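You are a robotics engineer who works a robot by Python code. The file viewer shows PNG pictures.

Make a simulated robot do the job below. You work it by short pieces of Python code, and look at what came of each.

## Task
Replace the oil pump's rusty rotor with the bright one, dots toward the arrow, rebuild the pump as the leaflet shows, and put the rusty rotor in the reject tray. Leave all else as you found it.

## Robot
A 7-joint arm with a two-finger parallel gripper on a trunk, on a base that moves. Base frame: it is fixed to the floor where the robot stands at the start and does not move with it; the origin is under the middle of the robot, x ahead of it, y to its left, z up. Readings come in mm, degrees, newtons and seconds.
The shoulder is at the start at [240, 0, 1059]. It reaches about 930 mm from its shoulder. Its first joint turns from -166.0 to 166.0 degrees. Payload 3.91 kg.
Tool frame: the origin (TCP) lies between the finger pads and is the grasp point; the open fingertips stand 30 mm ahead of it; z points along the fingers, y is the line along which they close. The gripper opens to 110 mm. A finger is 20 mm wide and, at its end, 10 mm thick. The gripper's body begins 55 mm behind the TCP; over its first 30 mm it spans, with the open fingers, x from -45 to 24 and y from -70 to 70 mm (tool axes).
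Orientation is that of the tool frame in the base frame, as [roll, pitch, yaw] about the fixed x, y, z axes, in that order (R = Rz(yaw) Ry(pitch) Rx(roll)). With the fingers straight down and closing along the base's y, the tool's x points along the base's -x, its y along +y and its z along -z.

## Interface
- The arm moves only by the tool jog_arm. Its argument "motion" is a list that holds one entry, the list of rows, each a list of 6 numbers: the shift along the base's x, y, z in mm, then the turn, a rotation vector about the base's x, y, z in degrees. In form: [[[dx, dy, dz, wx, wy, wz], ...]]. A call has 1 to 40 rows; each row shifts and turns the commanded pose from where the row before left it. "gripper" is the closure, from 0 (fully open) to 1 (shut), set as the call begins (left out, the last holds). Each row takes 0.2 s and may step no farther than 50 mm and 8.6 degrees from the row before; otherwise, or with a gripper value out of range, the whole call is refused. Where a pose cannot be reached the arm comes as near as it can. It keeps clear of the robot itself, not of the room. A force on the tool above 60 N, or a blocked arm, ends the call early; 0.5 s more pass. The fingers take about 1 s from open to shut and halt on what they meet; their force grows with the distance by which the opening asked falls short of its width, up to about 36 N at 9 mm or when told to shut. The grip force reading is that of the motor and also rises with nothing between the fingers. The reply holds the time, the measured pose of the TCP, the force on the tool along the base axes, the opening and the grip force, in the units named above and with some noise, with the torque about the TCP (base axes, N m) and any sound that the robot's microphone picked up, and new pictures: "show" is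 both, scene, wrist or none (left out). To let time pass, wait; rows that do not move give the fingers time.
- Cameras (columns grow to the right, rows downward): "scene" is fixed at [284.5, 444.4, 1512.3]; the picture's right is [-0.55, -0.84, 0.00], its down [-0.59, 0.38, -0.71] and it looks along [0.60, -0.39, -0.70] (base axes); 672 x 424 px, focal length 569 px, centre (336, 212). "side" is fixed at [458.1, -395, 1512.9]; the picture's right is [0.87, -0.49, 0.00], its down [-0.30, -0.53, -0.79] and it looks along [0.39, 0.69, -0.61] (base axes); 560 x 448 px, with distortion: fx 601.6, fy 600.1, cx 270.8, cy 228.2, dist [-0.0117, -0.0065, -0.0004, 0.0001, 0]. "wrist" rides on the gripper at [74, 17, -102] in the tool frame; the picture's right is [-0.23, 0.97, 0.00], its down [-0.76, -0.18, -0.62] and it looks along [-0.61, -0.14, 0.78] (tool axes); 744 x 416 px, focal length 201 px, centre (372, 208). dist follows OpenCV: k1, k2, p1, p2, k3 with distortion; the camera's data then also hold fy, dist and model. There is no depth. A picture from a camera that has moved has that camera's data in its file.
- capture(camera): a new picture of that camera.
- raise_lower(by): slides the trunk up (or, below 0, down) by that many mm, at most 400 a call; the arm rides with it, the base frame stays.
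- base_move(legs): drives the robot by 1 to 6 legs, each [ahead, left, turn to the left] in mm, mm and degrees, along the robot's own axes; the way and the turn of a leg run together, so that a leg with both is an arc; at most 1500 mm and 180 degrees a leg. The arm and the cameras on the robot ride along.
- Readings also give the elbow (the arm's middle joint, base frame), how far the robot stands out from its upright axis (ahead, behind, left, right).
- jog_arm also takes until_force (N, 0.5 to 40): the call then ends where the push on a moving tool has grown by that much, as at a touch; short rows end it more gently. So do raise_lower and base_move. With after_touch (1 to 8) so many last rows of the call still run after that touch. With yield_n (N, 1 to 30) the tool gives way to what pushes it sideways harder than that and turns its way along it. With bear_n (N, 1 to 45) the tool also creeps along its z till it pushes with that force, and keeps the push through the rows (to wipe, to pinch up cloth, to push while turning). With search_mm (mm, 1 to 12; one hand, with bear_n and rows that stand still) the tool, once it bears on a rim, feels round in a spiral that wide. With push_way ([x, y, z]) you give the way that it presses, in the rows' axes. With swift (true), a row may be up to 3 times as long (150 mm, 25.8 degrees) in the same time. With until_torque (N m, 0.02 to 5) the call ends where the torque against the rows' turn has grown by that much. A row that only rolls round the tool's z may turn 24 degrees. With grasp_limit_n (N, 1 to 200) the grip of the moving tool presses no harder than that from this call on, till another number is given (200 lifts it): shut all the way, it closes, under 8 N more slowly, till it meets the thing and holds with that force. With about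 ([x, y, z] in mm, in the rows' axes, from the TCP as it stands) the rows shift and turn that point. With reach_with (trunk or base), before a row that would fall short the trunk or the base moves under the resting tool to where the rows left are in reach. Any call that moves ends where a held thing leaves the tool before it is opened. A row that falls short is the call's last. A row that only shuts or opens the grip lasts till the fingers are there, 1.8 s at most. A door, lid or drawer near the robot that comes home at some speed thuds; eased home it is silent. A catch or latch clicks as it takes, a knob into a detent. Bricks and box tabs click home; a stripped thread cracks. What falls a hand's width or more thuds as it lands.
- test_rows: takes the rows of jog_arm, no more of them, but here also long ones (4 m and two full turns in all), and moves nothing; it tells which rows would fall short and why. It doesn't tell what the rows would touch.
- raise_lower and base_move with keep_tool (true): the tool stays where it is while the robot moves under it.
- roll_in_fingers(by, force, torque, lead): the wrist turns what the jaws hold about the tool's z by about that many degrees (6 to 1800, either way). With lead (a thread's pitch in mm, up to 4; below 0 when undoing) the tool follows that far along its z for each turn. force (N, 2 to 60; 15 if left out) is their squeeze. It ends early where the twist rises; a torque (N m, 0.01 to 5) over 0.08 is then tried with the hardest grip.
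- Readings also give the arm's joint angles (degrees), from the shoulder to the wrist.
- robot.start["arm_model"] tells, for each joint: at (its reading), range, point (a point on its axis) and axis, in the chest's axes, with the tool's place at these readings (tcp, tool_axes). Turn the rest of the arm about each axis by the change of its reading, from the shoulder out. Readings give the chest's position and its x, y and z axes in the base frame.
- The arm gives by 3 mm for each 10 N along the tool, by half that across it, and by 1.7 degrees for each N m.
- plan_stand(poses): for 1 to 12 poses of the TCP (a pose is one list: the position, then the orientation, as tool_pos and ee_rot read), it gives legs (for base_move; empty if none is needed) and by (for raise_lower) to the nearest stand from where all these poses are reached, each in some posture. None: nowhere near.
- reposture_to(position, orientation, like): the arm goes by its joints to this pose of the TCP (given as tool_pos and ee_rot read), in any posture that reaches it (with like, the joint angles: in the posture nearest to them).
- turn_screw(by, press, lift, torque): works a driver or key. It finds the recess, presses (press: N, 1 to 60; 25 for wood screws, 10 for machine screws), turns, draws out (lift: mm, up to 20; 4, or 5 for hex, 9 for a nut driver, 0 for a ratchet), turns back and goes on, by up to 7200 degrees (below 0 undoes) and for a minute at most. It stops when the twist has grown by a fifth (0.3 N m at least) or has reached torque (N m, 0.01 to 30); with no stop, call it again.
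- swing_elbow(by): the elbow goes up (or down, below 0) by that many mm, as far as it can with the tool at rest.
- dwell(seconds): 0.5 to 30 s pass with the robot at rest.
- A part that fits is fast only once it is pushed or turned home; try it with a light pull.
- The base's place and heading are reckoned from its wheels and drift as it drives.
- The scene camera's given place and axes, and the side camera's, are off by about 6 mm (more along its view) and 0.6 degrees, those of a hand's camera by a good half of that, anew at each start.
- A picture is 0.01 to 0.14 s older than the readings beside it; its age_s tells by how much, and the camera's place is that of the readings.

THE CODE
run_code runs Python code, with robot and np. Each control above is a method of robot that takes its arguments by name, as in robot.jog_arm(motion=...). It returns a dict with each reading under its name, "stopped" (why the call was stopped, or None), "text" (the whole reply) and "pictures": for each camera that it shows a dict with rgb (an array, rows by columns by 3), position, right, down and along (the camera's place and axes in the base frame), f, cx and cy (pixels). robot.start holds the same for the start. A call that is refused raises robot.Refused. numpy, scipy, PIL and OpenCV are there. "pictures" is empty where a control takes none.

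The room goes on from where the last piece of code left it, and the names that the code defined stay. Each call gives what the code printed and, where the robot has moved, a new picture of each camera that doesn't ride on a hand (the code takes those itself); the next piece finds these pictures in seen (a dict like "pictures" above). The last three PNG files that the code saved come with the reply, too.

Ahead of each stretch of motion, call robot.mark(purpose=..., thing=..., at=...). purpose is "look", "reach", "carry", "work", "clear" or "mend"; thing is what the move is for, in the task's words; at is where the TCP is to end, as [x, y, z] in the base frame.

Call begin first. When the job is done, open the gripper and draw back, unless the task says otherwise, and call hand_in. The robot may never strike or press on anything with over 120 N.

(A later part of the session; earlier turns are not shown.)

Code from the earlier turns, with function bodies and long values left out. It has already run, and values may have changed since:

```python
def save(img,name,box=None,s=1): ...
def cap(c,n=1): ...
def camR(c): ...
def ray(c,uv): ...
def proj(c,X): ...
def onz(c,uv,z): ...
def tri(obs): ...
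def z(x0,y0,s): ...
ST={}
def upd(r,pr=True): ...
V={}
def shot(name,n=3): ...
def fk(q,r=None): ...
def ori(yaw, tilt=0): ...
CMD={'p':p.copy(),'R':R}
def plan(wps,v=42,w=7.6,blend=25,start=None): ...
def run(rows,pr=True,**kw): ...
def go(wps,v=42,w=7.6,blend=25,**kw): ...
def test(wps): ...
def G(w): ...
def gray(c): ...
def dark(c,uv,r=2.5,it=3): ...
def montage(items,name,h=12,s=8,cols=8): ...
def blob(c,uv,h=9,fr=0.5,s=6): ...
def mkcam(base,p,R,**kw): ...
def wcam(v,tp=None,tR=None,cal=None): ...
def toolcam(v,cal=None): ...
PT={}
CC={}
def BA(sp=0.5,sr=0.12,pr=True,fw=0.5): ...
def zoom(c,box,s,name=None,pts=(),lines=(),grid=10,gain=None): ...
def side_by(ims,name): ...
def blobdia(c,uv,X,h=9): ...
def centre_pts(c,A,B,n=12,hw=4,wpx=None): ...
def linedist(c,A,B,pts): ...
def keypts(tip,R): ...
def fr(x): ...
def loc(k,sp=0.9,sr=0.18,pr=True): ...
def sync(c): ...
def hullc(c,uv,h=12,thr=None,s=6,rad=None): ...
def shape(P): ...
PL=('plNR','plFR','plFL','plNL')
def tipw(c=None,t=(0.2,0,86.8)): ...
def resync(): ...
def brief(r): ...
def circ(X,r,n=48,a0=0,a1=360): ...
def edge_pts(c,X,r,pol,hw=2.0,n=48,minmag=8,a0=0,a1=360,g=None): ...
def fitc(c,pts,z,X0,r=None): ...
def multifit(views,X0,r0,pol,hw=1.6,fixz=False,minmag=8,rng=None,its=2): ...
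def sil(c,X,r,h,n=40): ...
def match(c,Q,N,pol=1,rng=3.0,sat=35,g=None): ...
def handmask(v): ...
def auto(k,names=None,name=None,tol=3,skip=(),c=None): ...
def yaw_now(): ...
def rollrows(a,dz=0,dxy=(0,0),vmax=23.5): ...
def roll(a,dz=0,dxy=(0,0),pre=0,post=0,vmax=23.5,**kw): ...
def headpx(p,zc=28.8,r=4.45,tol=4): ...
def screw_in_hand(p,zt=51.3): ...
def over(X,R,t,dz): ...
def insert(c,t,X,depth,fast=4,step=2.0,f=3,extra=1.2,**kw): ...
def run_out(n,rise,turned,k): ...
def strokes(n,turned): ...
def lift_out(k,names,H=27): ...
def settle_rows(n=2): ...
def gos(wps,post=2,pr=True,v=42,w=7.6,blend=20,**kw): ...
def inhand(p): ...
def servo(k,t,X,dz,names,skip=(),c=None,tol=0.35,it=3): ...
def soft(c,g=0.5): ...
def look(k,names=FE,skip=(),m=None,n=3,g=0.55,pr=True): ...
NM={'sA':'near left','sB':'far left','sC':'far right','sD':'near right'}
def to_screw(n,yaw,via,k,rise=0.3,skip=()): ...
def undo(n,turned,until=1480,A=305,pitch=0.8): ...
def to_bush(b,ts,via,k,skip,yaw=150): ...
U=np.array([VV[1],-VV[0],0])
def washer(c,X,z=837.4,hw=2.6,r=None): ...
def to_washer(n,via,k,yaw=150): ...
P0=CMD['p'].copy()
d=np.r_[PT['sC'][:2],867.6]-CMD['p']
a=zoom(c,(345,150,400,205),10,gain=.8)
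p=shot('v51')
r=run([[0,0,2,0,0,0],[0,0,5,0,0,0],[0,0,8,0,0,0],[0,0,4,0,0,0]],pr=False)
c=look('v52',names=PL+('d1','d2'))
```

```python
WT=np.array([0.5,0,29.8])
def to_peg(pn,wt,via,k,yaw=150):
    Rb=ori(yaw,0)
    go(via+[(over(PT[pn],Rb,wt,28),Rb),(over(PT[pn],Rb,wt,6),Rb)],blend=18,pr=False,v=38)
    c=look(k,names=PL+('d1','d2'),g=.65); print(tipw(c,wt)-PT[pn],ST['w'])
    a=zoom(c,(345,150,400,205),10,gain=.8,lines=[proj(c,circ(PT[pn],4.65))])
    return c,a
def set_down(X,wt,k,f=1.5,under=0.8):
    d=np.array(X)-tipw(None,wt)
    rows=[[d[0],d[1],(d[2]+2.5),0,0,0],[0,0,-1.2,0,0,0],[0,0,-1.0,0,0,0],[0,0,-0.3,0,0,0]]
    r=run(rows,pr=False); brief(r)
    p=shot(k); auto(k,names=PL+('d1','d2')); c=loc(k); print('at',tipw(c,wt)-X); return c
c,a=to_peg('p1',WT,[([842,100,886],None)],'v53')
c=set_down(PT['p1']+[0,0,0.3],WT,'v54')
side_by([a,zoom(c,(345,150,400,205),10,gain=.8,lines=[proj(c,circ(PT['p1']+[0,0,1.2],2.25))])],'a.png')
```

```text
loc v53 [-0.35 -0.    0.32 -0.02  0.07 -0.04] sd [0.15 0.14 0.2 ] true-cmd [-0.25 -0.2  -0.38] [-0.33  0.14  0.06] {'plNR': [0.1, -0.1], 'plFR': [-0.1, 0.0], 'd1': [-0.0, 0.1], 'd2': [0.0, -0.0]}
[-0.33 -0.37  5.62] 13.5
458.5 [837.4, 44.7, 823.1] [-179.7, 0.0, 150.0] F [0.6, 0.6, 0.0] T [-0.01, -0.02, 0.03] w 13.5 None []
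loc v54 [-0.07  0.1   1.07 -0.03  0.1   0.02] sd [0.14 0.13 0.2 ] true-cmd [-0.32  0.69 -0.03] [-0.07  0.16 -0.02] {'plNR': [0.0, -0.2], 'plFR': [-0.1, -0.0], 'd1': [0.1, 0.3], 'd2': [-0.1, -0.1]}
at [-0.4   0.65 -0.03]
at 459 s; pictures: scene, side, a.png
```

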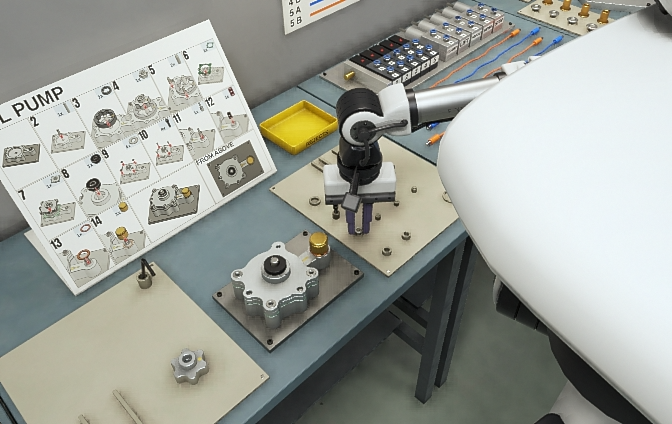

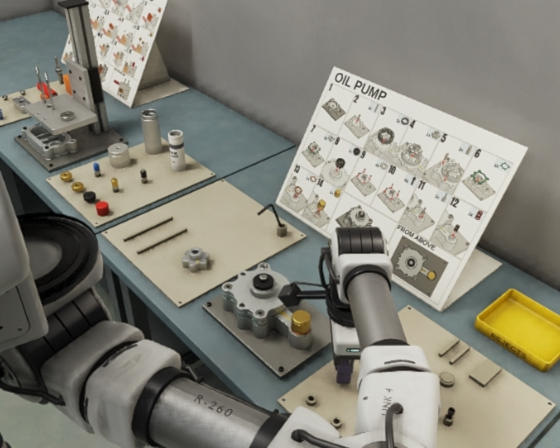

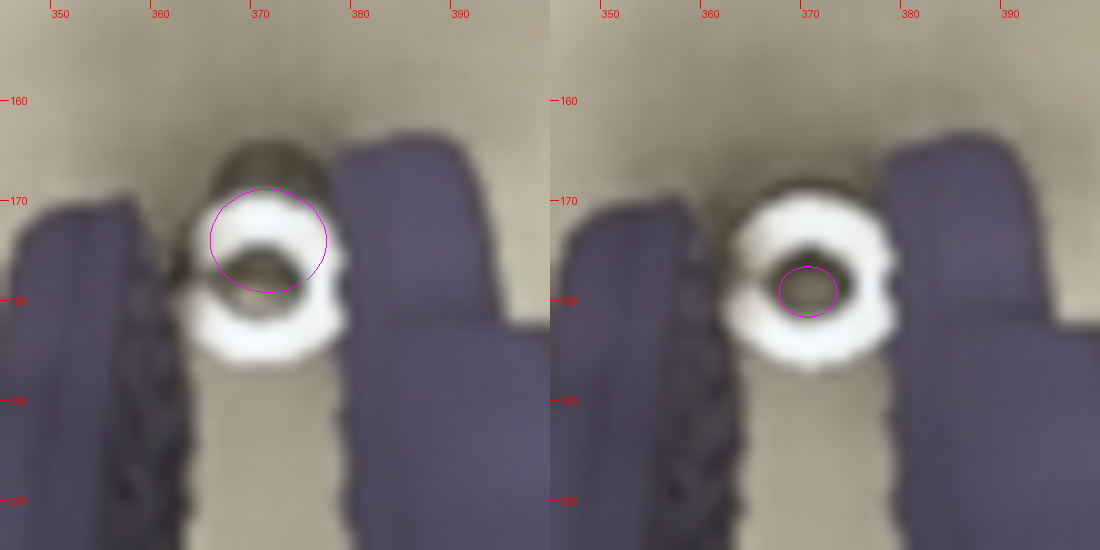

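```python
robot.mark(purpose='clear',thing='washer',at=[837,44,850])
run([[0,0,0,0,0,0]],gripper=G(21),pr=False)
p=shot('v55'); a=zoom(p,(345,150,400,205),10,gain=.8)
def washer(c,X,z=837.9,hw=2.6):
    M=handmask(c); X=np.array([X[0],X[1],z])
    Q,N=sil(c,X-[0,0,.5],7.1,1.0,n=60); m=~M[Q[:,1].astype(int),Q[:,0].astype(int)]
    Q2,N2=sil(c,X,3.5,0,n=40)
    b,s=match(c,np.r_[Q[m],Q2],np.r_[N[m],N2],pol=0,rng=hw,sat=18); W=onz(c,proj(c,X)[0]+b,z)
    return W,s,np.r_[Q[m],Q2]+b
P0=CMD['p'].copy()
c,W,b=to_washer('sB',[(P0+[0,0,22],None),([850,110,892],None),([848,225,897],None)],'v56'); side_by([a,b],'a.png')
```

```text
loc v56 [-0.28 -0.67  0.39 -0.02  0.04  0.01] sd [0.3  0.18 0.36] true-cmd [-0.63  0.08 -0.81] [-0.07 -0.05  0.01] {'plNR': [0.0, 0.1], 'plFL': [0.0, 0.0], 'plNL': [-0.0, 0.0], 'd1': [0.0, -0.0], 'd2': [-0.1, -0.1]}
washer [ 0.24 -0.28 -2.56] 1.2349337554729438 tcp [-0.87  0.36 32.29]
at 462 s; pictures: scene, side, a.png
```

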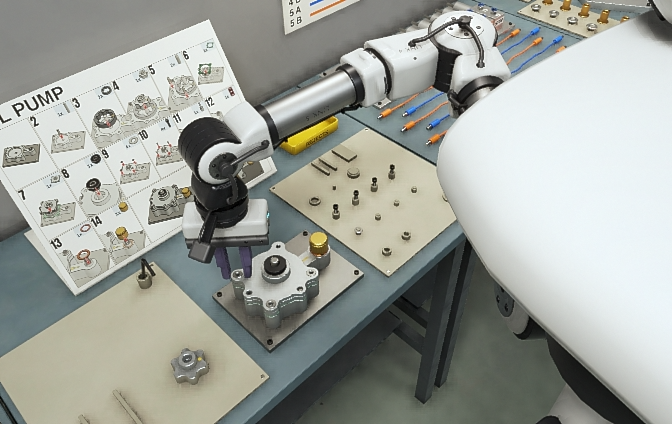

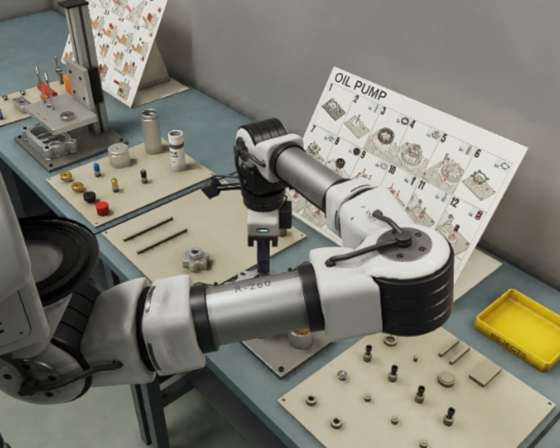

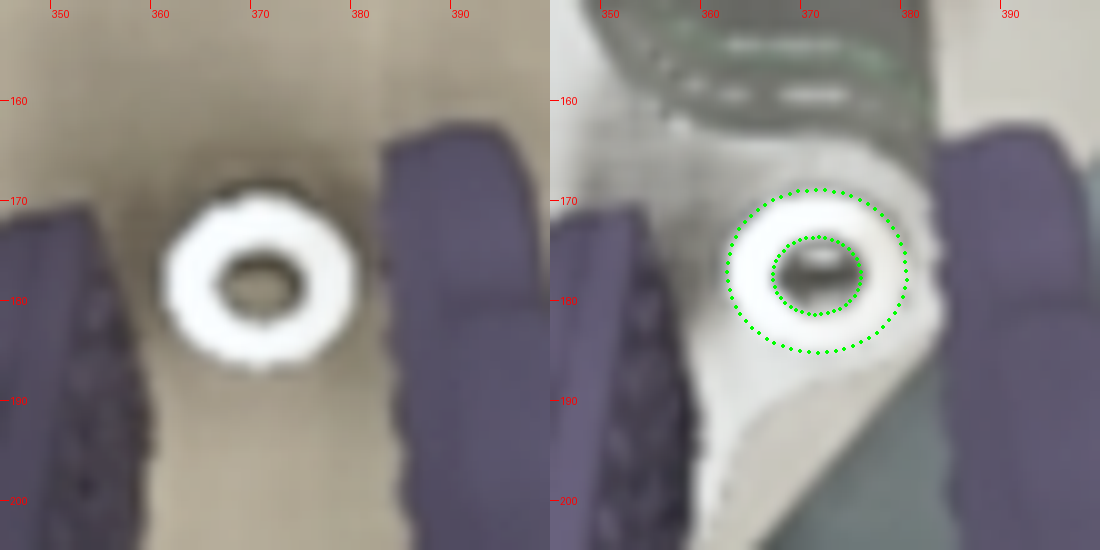

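```python
def pick_washer(W,k):
    d=np.r_[W[:2],867.6]-CMD['p']
    run([[*(d/2),0,0,0]]*2,pr=False,gripper=G(17.7))
    r=run([[0,0,0,0,0,0]]*2,bear_n=3,pr=False); brief(r)
    r=run([[0,0,0,0,0,0]],gripper=1.0,grasp_limit_n=9,pr=False); brief(r); print(r['grip_force'])
    p=shot(k); CMD['p'][2]=866.2
    if not 12.6<r['gripper_width']<14.6: return None,zoom(p,(345,150,400,205),10,gain=.8)
    wt,s,Q=washer_in_hand(p); print('in hand',wt,s)
    return wt,zoom(p,(345,150,400,205),10,gain=.8,pts=Q)
def washer_in_hand(p,z=28.9):
    c=toolcam(p); M=handmask(p); X=np.array([0,0,z])
    Q,N=sil(c,X+[0,0,.5],7.1,1.0,n=60); m=(~M[Q[:,1].astype(int),Q[:,0].astype(int)])&(np.abs(N[:,0])<.8)
    Q2,N2=sil(c,X,3.5,0,n=40)
    b,s=match(c,np.r_[Q[m],Q2],np.r_[N[m],N2],pol=0,rng=3,sat=18); W=onz(c,proj(c,X)[0]+b,z)
    return np.r_[W[:2],29.8],s,np.r_[Q[m],Q2]+b
print(washer_in_hand(V['v54'])[:2],washer_in_hand(V['v51'])[:2])
def move_washer(W,pn,via,k):
    wt,a=pick_washer(W,k); ims=[a]
    if wt is not None:
        robot.mark(purpose='carry',thing='washer to its peg',at=[*PT[pn][:2],824.5])
        wt[1]=0; P0=CMD['p'].copy()
        c,b=to_peg(pn,wt,[(P0+[0,0,22],None)]+via,k+'a'); ims.append(b)
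        if ST['w']>12.5:
            c=set_down(PT[pn]+[0,0,0.3],wt,k+'b'); ims.append(zoom(c,(345,150,400,205),10,gain=.8,lines=[proj(c,circ(PT[pn]+[0,0,1.2],2.25))]))
    side_by(ims,'a.png')
move_washer(W,'p2',[([850,225,897],None),([848,100,890],None)],'v57')
```

```text
(array([ 0.3 ,  0.07, 29.8 ]), np.float64(1.4881197596256646)) (array([ 0.61,  0.14, 29.8 ]), np.float64(1.252501305925526))
462.9 [830.3, 271.0, 867.3] [179.9, 0.1, 150.0] F [0.27, -0.25, 1.99] T [-0.04, 0.07, 0.01] w 17.5 None []
463.7 [830.1, 270.8, 867.3] [179.9, 0.1, 150.0] F [0.24, -0.78, 5.12] T [-0.02, 0.04, -0.01] w 13.7 None []
6.5
in hand [ 0.69 -0.04 29.8 ] 1.2474142068451695
loc v57a [-0.14  0.25 -0.18 -0.01 -0.01 -0.19] sd [0.16 0.26 0.55] true-cmd [-0.69 -0.21 -0.78] [ 0.02 -0.15 -0.19] {'d1': [0.2, 0.1], 'd2': [-0.2, -0.1]}
[-0.61 -0.2   5.22] 13.7
467.3 [848.5, -6.6, 824.3] [179.9, 0.1, 150.0] F [0.0, -0.2, 0.0] T [0.02, -0.01, 0.0] w 13.7 None []
loc v57b [-0.15  0.85 -0.3   0.07 -0.06  0.2 ] sd [0.18 0.17 0.33] true-cmd [ 0.55 -0.7  -0.2 ] [ 0.09 -0.11  0.33] {'plFR': [0.1, -0.2], 'd1': [0.2, 0.8], 'd2': [-0.4, -0.5]}
at [ 0.6  -0.66 -0.2 ]
at 467 s; pictures: scene, side, a.png
```

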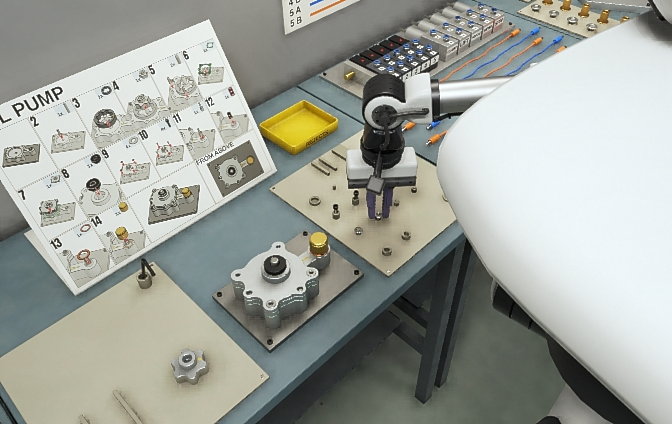

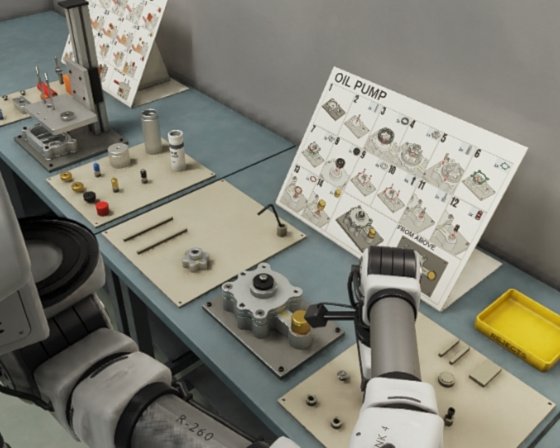

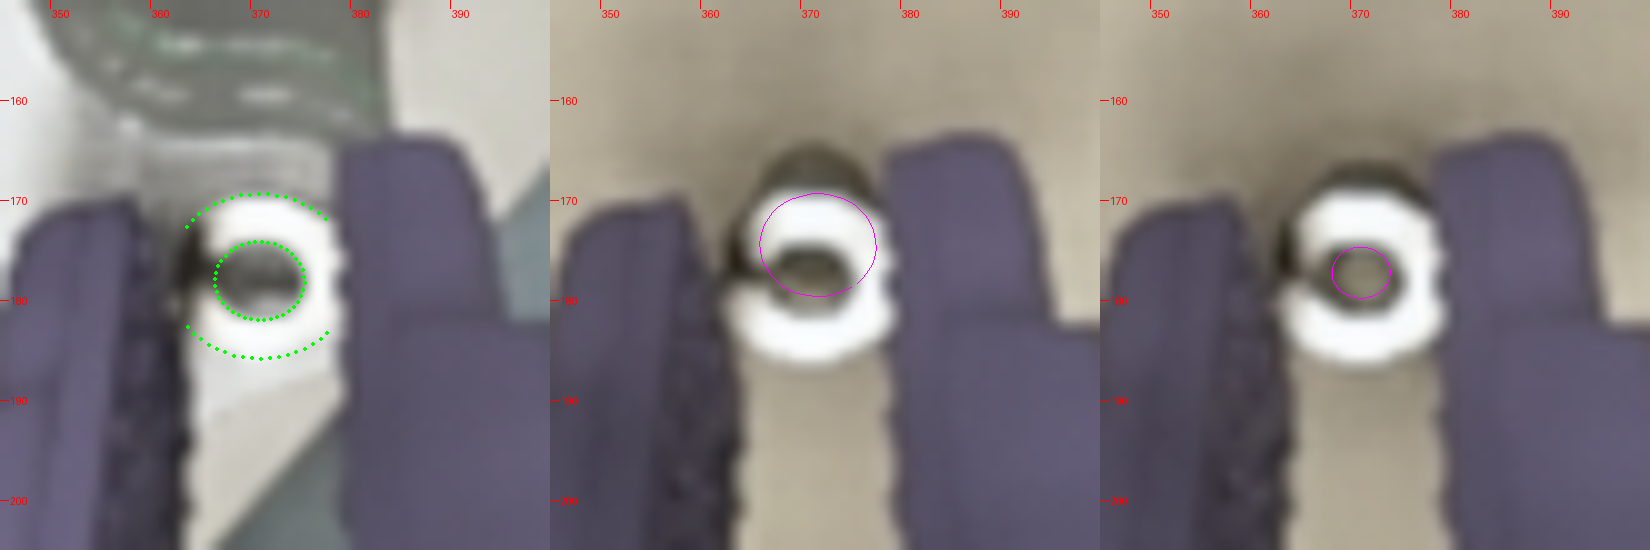

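```python
def release(thing,w=21,dz=26):
    robot.mark(purpose='clear',thing=thing,at=(CMD['p']+[0,0,dz]).tolist())
    run([[0,0,0,0,0,0]],gripper=G(w),pr=False)
    p=shot('rel'); return zoom(p,(345,150,400,205),8,gain=.8)
a=release('washer'); P0=CMD['p'].copy()
c,W,b=to_washer('sA',[(P0+[0,0,22],None),([800,100,897],None),([758,230,897],None)],'v58'); side_by([a,b],'b.png')
if np.hypot(*(W-PT['sA'])[:2])<1.3:
    move_washer(W,'p3',[([757,235,895],None),([810,60,885],None)],'v59')
```

```text
loc v58 [ 1.33  0.38  0.22  0.   -0.05 -0.  ] sd [0.29 0.25 0.41] true-cmd [-0.01 -0.72  0.52] [-0.04  0.08 -0.  ] {'plNR': [-0.0, 0.0], 'plFL': [0.0, -0.0], 'plNL': [0.1, 0.0]}
washer [-0.85 -0.73 -2.59] 1.3082725425410073 tcp [ 0.84  0.   33.62]
472.1 [755.4, 256.4, 867.7] [-180.0, 0.0, 150.0] F [-0.45, -0.3, 3.33] T [-0.07, -0.04, 0.0] w 17.6 None []
473.1 [755.3, 256.6, 867.6] [-180.0, 0.0, 150.1] F [-0.01, -0.29, 5.58] T [-0.06, -0.01, 0.01] w 13.7 None []
6.8
in hand [ 1.43  0.09 29.8 ] 1.349116311856881
loc v59a [ 0.81  0.   -0.1  -0.   -0.02 -0.02] sd [0.24 0.29 0.89] true-cmd [ 1.38 -0.15 -1.5 ] [ 0.15  0.24 -0.02] {'d2': [0.0, 0.0]}
[ 1.26 -0.07  4.51] 13.7
476.8 [858.2, -56.0, 823.4] [-180.0, -0.3, 150.0] F [0.3, -0.1, -0.5] T [0.02, 0.01, 0.01] w 13.7 None []
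loc v59b [ 0.77  0.41 -0.15  0.   -0.02 -0.04] sd [0.23 0.29 0.89] true-cmd [ 0.36 -1.19 -0.94] [ 0.06  0.08 -0.03] {'d2': [0.0, 0.0]}
at [ 0.32 -1.16 -0.94]
at 477 s; pictures: scene, side, b.png, a.png
```

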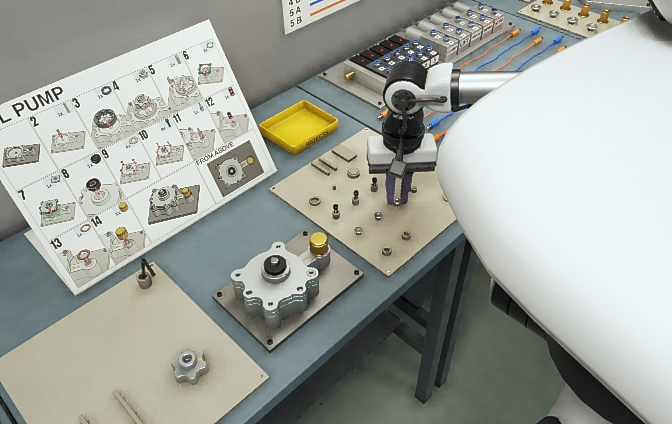

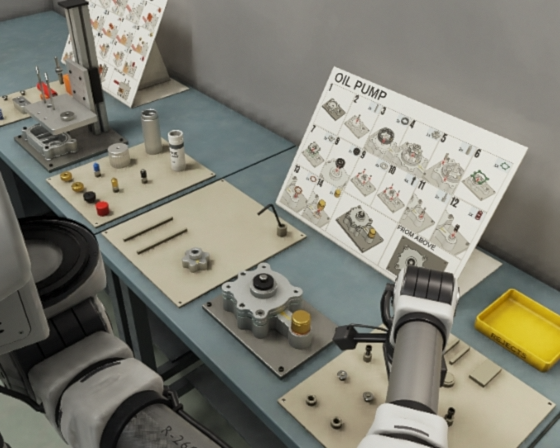

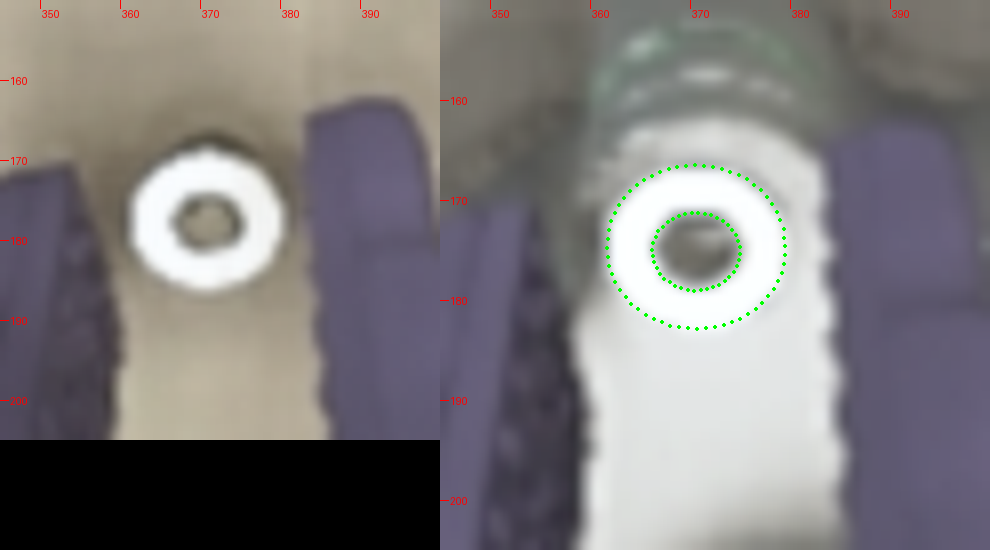

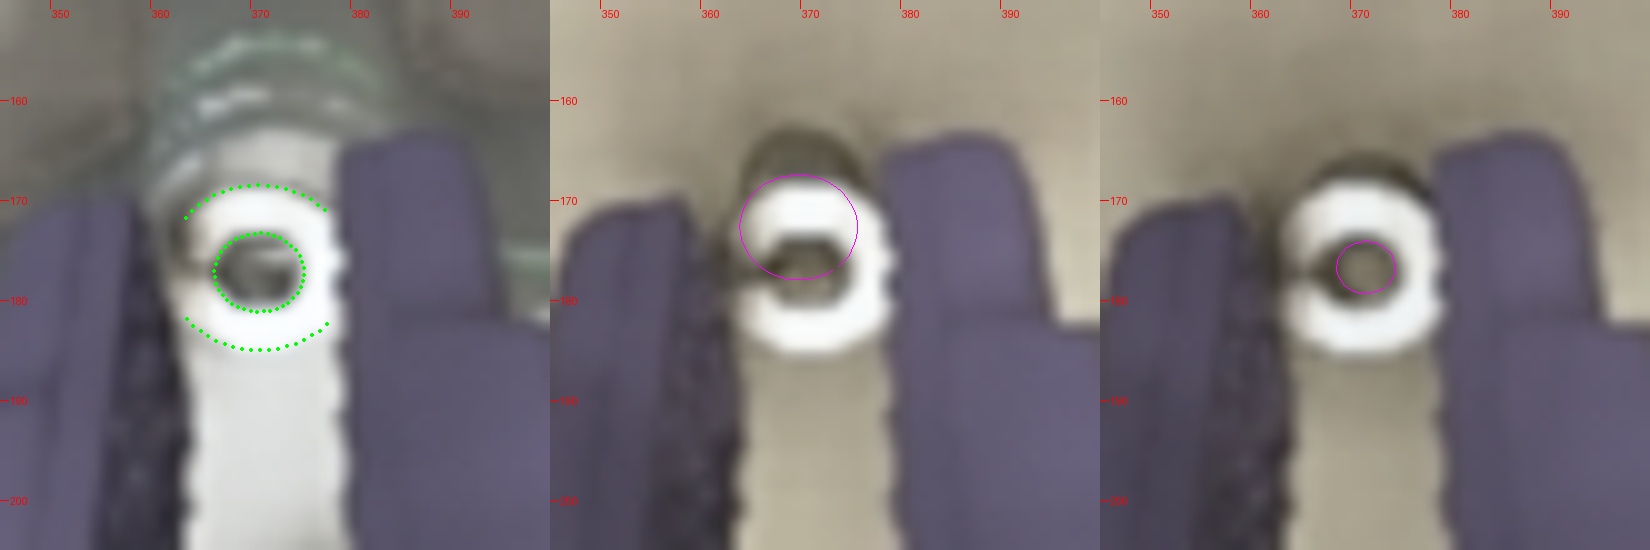

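```python
a=release('washer'); P0=CMD['p'].copy()
c,W,b=to_washer('sD',[(P0+[0,0,22],None),([795,90,888],None)],'v60'); side_by([a,b],'b.png')
if np.hypot(*(W-PT['sD'])[:2])<1.5:
    move_washer(W,'p4',[([800,80,885],None)],'v61')
```

```text
loc v60 [ 0.63 -0.26 -0.49 -0.   -0.01  0.08] sd [0.31 0.39 0.26] true-cmd [ 0.61 -1.22 -1.09] [-0.04  0.12 -0.02] {'plNR': [-0.0, 0.1], 'plFL': [-0.0, -0.0], 'd1': [0.1, -0.0]}
washer [ 0.14 -0.24 -2.59] 1.2538809616446869 tcp [ 0.47 -0.98 32.01]
481.4 [770.8, 177.9, 866.5] [180.0, 0.0, 149.9] F [-0.05, 0.12, 0.64] T [0.0, -0.04, -0.01] w 17.5 None []
482.4 [770.7, 178.0, 866.5] [180.0, 0.0, 149.9] F [0.14, -0.39, 2.92] T [-0.03, 0.01, 0.01] w 14.1 None []
9.3
in hand [ 0.58 -0.14 29.8 ] 1.320348970445937
loc v61a [0. 0. 0. 0. 0. 0.] sd [0.9 0.9 0.9] true-cmd [-0.05 -0.04 -2.  ] [0.05 0.09 0.  ] {}
[-0.1  -0.02  4.  ] 14.1
485.8 [868.2, -104.2, 824.6] [180.0, 0.0, 149.9] F [0.1, 0.3, 0.0] T [0.0, 0.03, -0.03] w 14.1 None []
loc v61b [0. 0. 0. 0. 0. 0.] sd [0.9 0.9 0.9] true-cmd [ 0.32 -1.33  0.4 ] [-0.03 -0.06 -0.1 ] {}
at [ 0.35 -1.34  0.4 ]
at 486 s; pictures: scene, side, b.png, a.png
```

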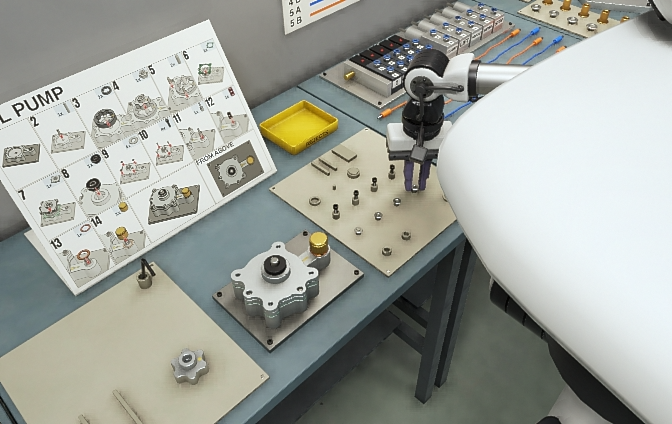

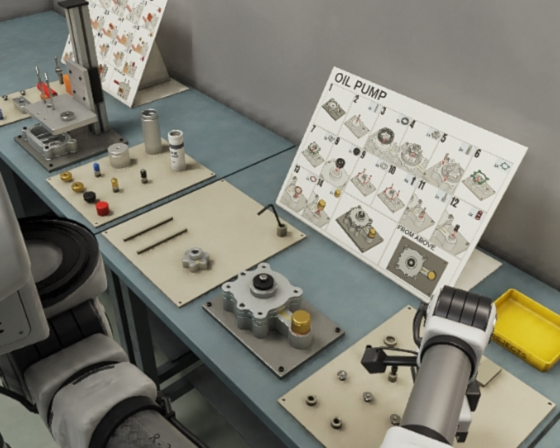

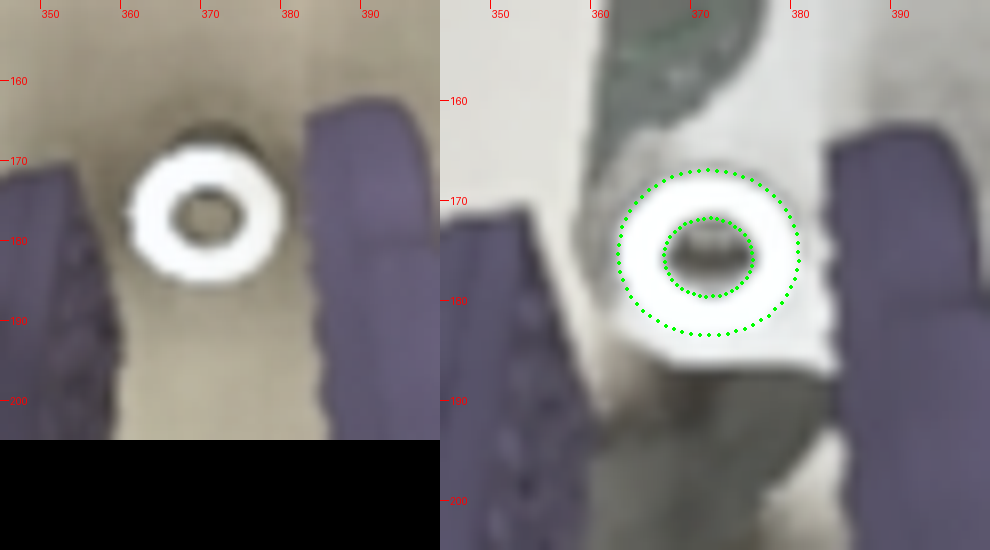

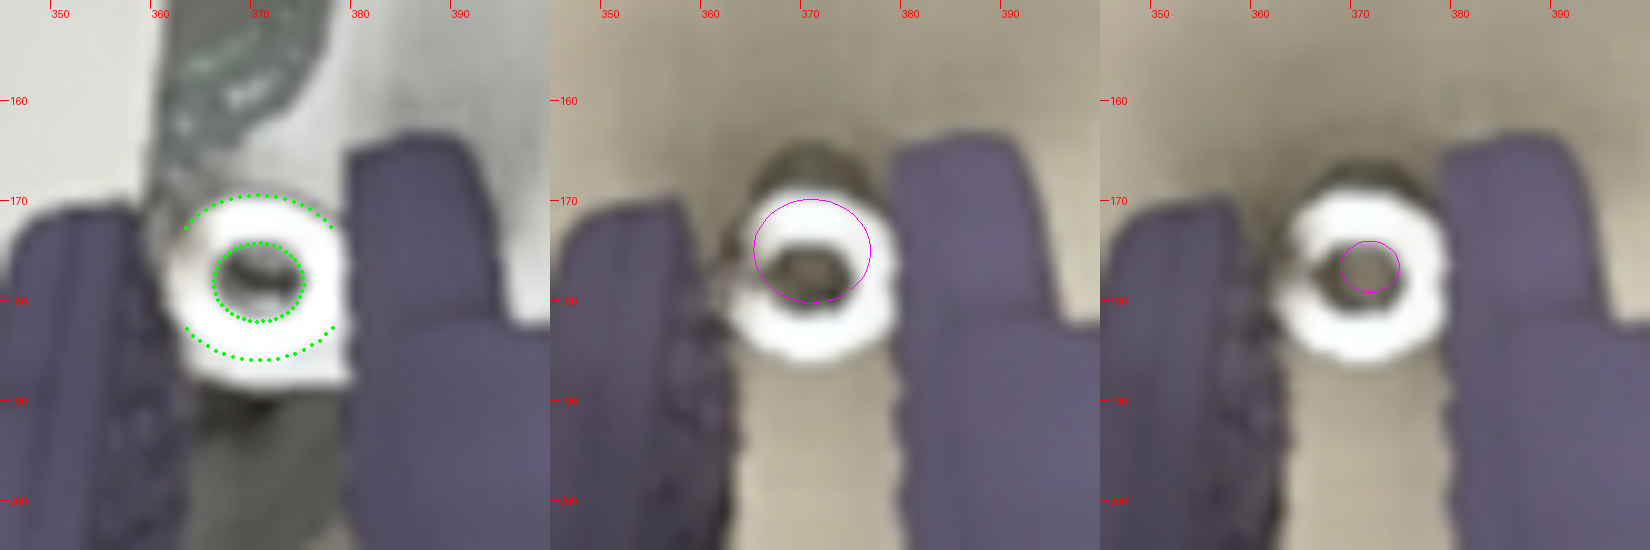

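```python
a=release('washer',w=38); a.save('b.png')
vs=['v13','v14','v15','v17','v18','v20']
x,e,E=multifit(vs,[801.07,222.47,857],14.5,1,hw=2.5,minmag=15); print('seal',x,e); SEAL=x
its=[zoom(CC[k],tuple(int(v) for v in np.r_[proj(CC[k],x[:3])[0]-32,proj(CC[k],x[:3])[0]+32]),7,pts=E[k],grid=0) for k in ('v13','v15','v20')]
side_by(its,'a.png')
side_by([zoom(CC['v10'],(0,140,100,215),8),zoom(CC['v7'],(190,90,260,140),11)],'c.png')
```

```text
seal [800.8  222.16 857.17  16.9 ] 0.1871715787232695
at 487 s; pictures: scene, side, b.png, a.png, c.png
```

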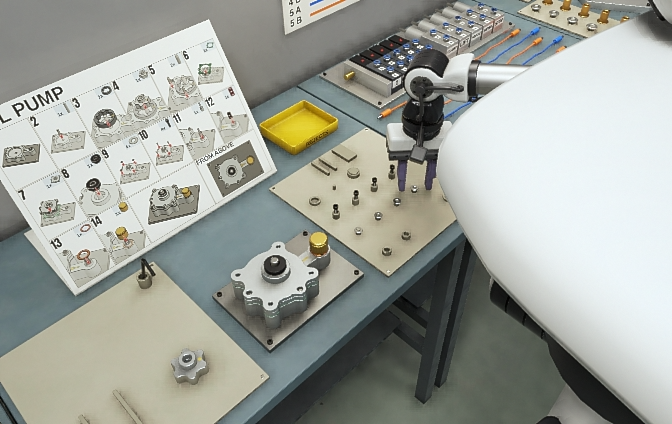

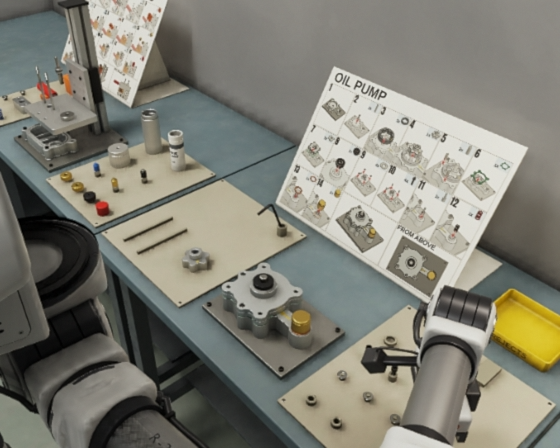

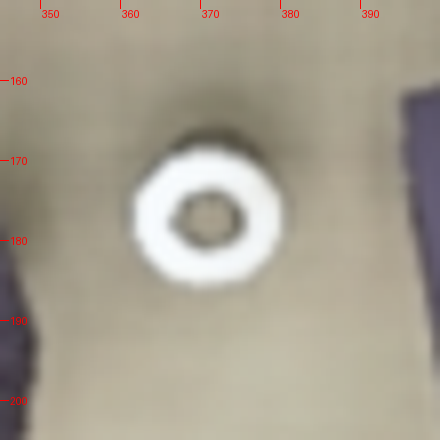

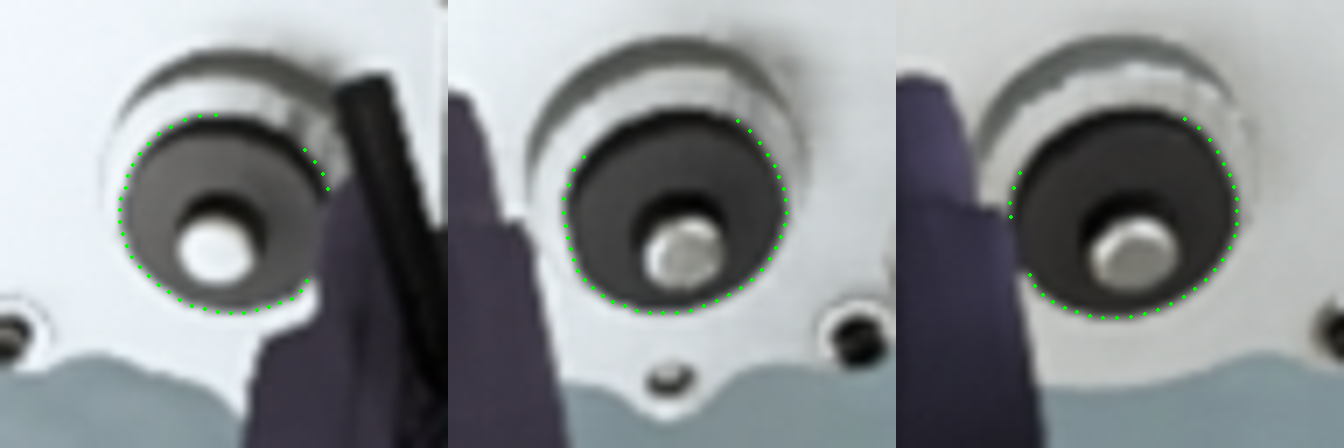

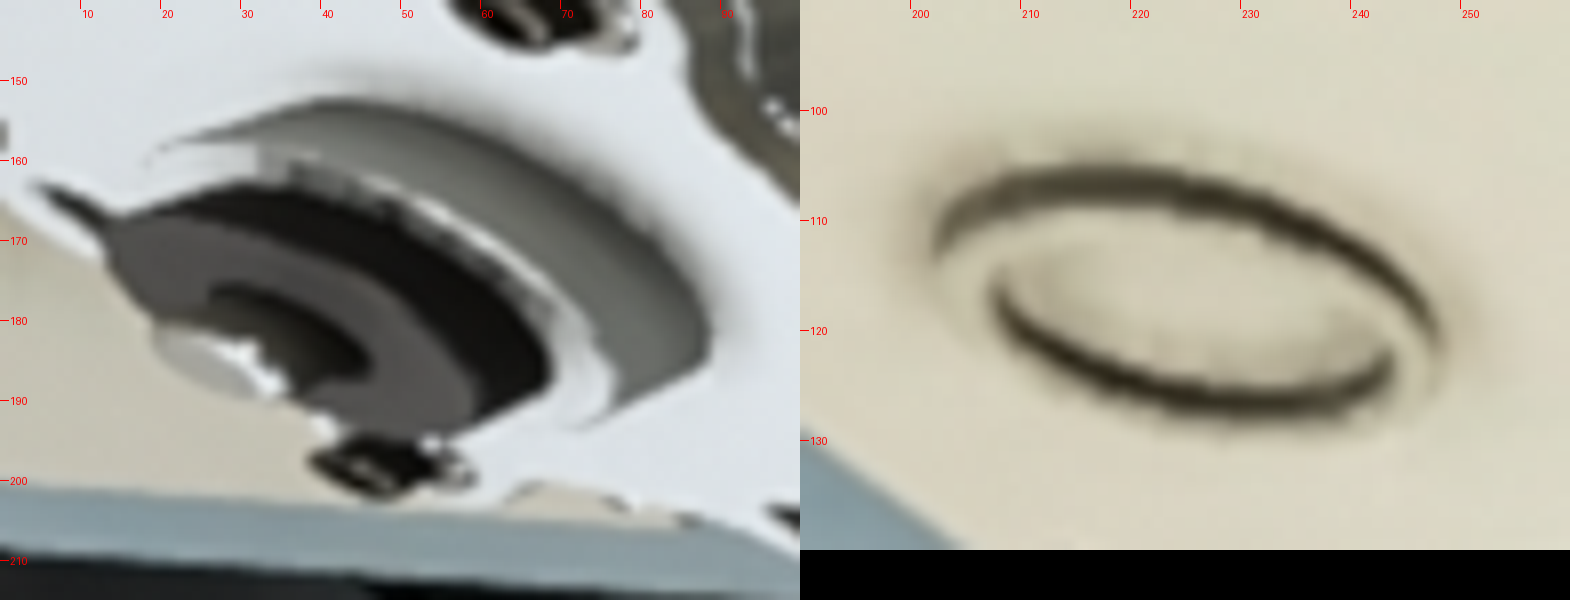

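```python
for z_,r_,pol,rng in [(850,22,0,None)]:
    x,e,E=multifit(['v13','v15','v20','v10','v17','v18'],[800.9,222.3,z_],r_,-1,hw=2.0,minmag=12); print('boss top',x,e)
x2,e,E2=multifit(['v13','v15','v20','v10','v17','v18'],[800.9,222.3,837],22.5,1,hw=2.0,minmag=12); print('boss foot',x2,e)
PT['seal']=np.array([800.9,222.25,857.2])
robot.mark(purpose='reach',thing='shaft seal',at=[800.9,222.3,881.5])
P0=CMD['p'].copy()
go([(P0+[0,0,25],None),([812,150,912],None),([800.9,222.3,912],ori(150,0)),([800.9,222.3,893],ori(150,0))],gripper=G(44),blend=14,pr=False)
c=look('v62',names=PL+('d1','d2'),g=.6)
pts=edge_pts(c,PT['seal'],16.9,1,hw=2.5); x,e=fitc(c,pts,857.2,PT['seal']); print(x,e)
zoom(c,(325,140,420,225),9,'a.png',pts=pts,lines=[proj(c,circ([800.9,222.3,z_],22.3)) for z_ in (837,850)])
```

```text
boss top [800.53 222.45 847.61  21.23] 0.334964342916356
boss foot [800.75 222.06 837.43  21.74] 0.23797018560046013
loc v62 [-0.21  0.64  1.09 -0.01  0.    0.05] sd [0.3  0.24 0.3 ] true-cmd [ 0.49 -1.46 -0.61] [-0.01  0.   -0.05] {'plNR': [-0.0, 0.0], 'plFR': [-0.0, 0.1], 'plFL': [-0.1, 0.1], 'plNL': [0.1, -0.1], 'd1': [-0.1, -0.0], 'd2': [0.2, 0.1]}
[800.61 222.17  17.12] 0.24090924579719086
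at 489 s; pictures: scene, side, a.png
```

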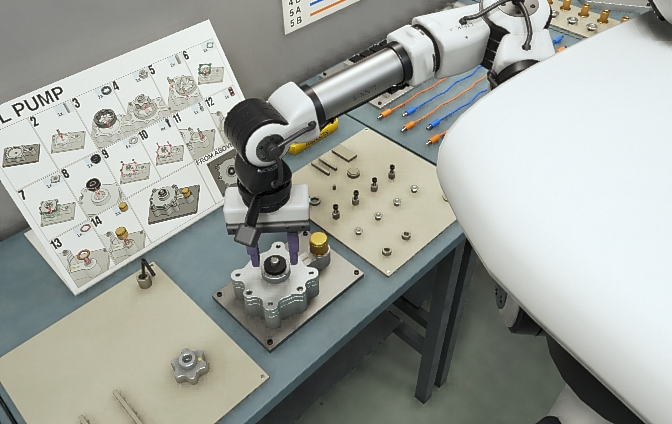

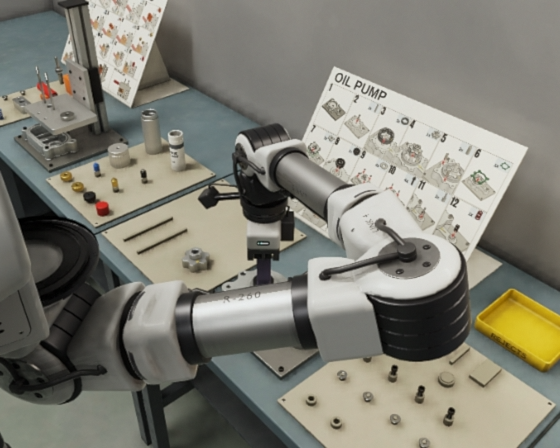

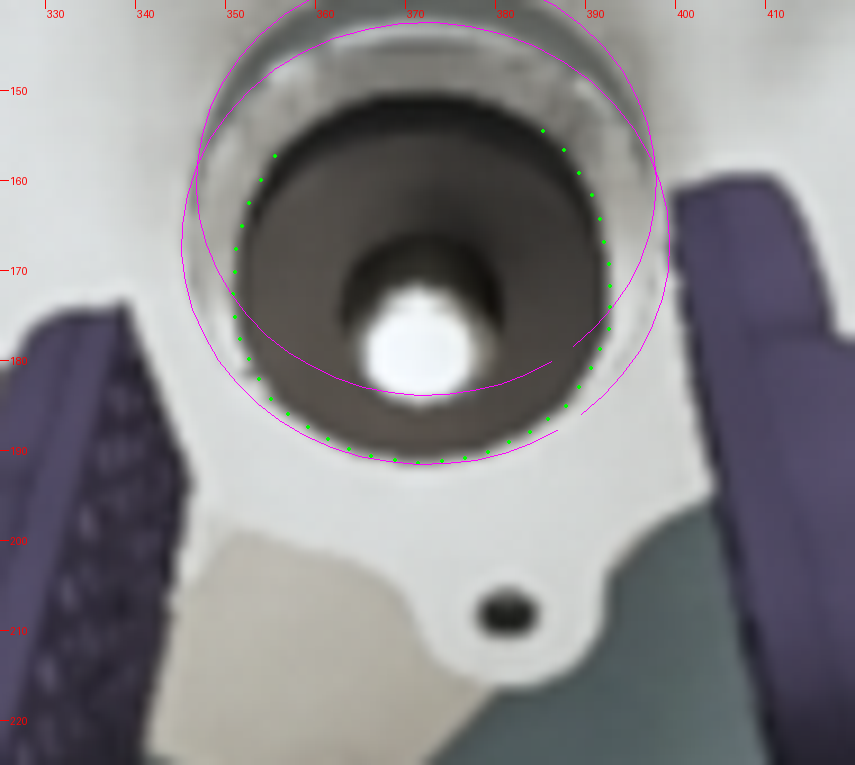

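```python
PT['seal']=np.array([800.8,222.2,857.2])
go([([*PT['seal'][:2],881.5],ori(150,0))],v=10,pr=False)
r=run([[0,0,0,0,0,0]],gripper=1.0,grasp_limit_n=200,pr=False); brief(r); print(r['grip_force'])
c=look('v63',names=PL+('d1','d2'),g=.3); a=zoom(c,(325,140,420,225),7,gain=.8); SEALG=c['tp2'].copy()
robot.mark(purpose='work',thing='pull the shaft seal out',at=[800.8,222.2,912])
for i in range(3):
    r=run([[0,0,1,0,0,0]]*2,pr=False); brief(r)
p=shot('v64'); side_by([a,zoom(p,(325,140,420,225),7,gain=.8)],'a.png'); print(r['text'])
```

```text
491.5 [801.7, 222.0, 881.5] [180.0, 0.0, 149.9] F [-0.13, 0.19, 0.27] T [0.0, 0.02, 0.02] w 31.8 None []
36.2
loc v63 [-1.22  0.14  1.1   0.06  0.07  0.05] sd [0.31 0.22 0.31] true-cmd [-0.32 -0.06  1.1 ] [ 0.06  0.07 -0.05] {'plNR': [-0.0, -0.0], 'plFL': [-0.0, 0.2], 'plNL': [-0.1, -0.1], 'd1': [0.0, 0.1], 'd2': [0.1, -0.0]}
492.1 [799.3, 222.0, 884.4] [180.0, 0.0, 149.9] F [0.0, 0.4, -2.3] T [0.0, 0.0, -0.03] w 31.8 None []
492.8 [800.2, 222.5, 885.9] [180.0, 0.0, 149.9] F [1.3, 0.3, -3.0] T [0.0, 0.0, 0.0] w 31.8 None []
493.5 [800.3, 221.5, 887.0] [180.0, 0.0, 149.9] F [0.1, 0.0, -3.2] T [0.01, 0.0, 0.0] w 31.8 None []
time_s: 493.5
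tool_pos: [800.3, 221.5, 887.0]
ee_rot: [180.0, 0.0, 149.9]
contact_force: [0.1, 0.0, -3.2]
torque: [0.01, 0.0, 0.0]
gripper_width: 31.8
grip_force: 36.5
joint angles: [40.1, 104.6, -89.8, 129.7, -78.6, 80.8, -61.4]
elbow: [760.1, -134.5, 1144.7]
joints allow a turn about the tool's z of: [240.0, -110.0]
trunk travel left (down, up): [-567.0, 116.0]
robot x, y, heading: [226.5, 66.6, -0.0]
stands out: [623.0, 340.0, 340.0, 340.0]
chest position: [367.9, 64.4, 1052.8]
chest axes: [[1.0, -0.0027, -0.0002], [0.0027, 1.0, 0.0], [0.0002, 0.0, 1.0]]
at 494 s; pictures: scene, side, a.png
```

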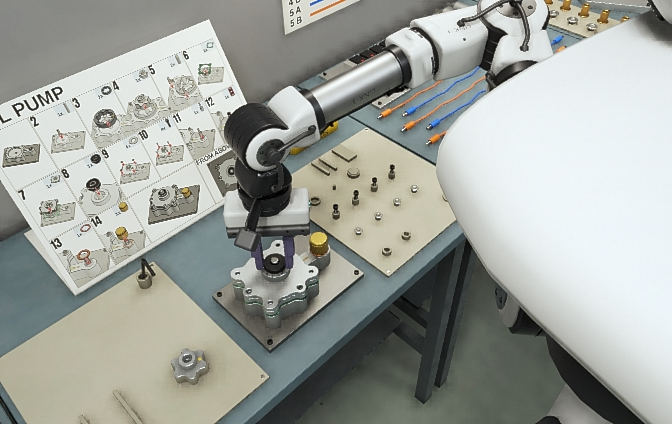

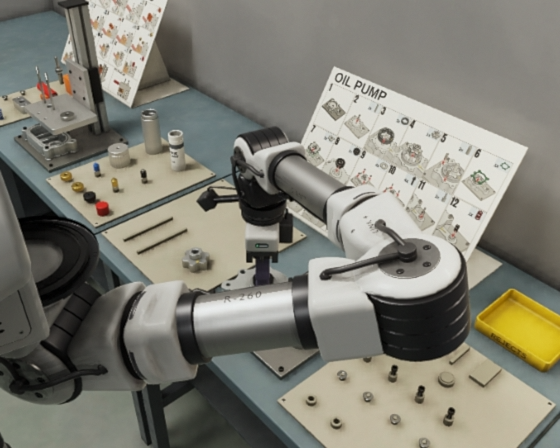

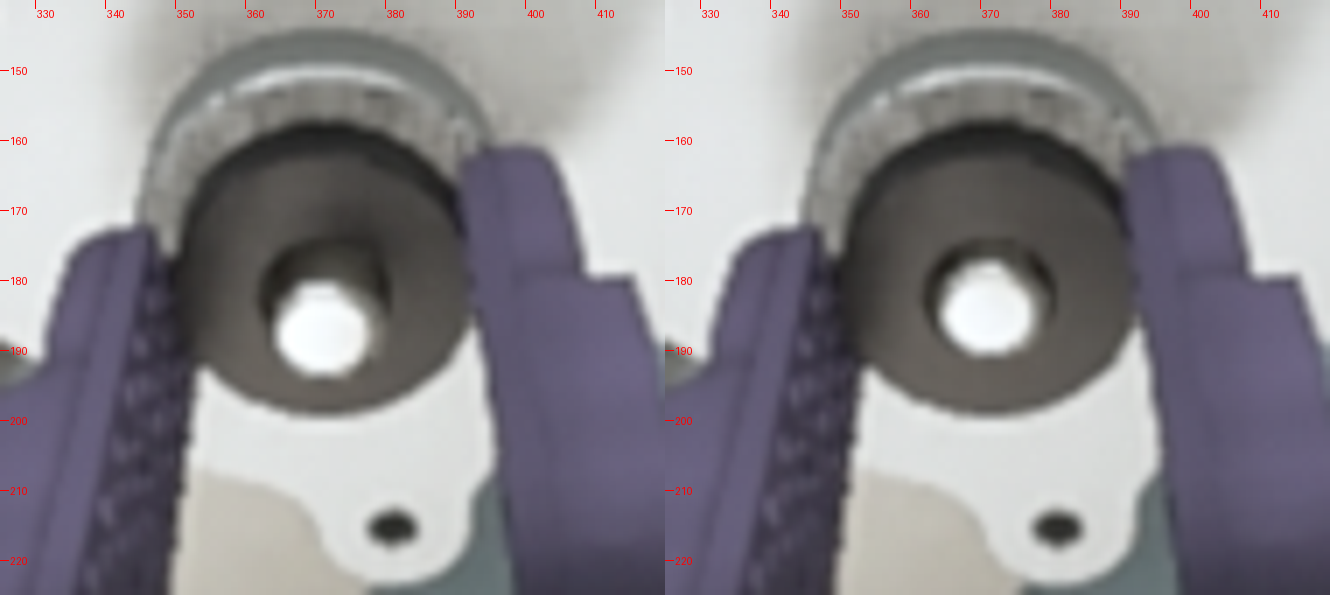

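```python
robot.mark(purpose='reach',thing='cover, by its boss',at=[800.8,222.2,869])
r=run([[0,0,-2,0,0,0]]*3,pr=False); brief(r)
go([([*PT['seal'][:2],881.5],ori(150,0))],pr=False,gripper=G(54))
go([([*PT['seal'][:2],869.2],ori(150,0))],v=10,pr=False)
c=look('v65',names=PL+('d1','d2'),g=.5); a=zoom(c,(315,140,430,235),6,gain=.8)
if np.hypot(*(c['tp2']-PT['seal'])[:2])<1.5:
    r=run([[0,0,0,0,0,0]],gripper=1.0,pr=False); brief(r); print(r['grip_force'])
    c=look('v66',names=PL+('d1','d2'),g=.3); COVG=(c['tp2'].copy(),c['tR2']); side_by([a,zoom(c,(315,140,430,235),6,gain=.8)],'a.png')
```

```text
494.3 [801.0, 221.6, 882.8] [180.0, 0.0, 149.9] F [0.0, -0.8, -1.7] T [-0.01, 0.02, 0.03] w 31.8 None []
loc v65 [-0.98  0.05  0.77 -0.01  0.07  0.06] sd [0.28 0.21 0.28] true-cmd [ 0.12 -0.15  1.87] [ 0.08  0.02 -0.04] {'plNR': [-0.1, 0.0], 'plFL': [-0.0, 0.1], 'plNL': [-0.0, -0.1], 'd1': [0.1, 0.1]}
497.1 [801.8, 222.0, 870.1] [180.0, 0.0, 149.9] F [-0.04, 0.16, -0.05] T [-0.09, 0.02, 0.0] w 42.7 None []
36.1
loc v66 [-0.96  0.14  0.73  0.02  0.06  0.06] sd [0.28 0.21 0.28] true-cmd [-0.02  0.02  0.7 ] [-0.02  0.05 -0.02] {'plNR': [-0.1, 0.0], 'plFL': [-0.0, 0.1], 'plNL': [-0.0, -0.1], 'd1': [0.1, 0.1]}
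at 497 s; pictures: scene, side, a.png
```

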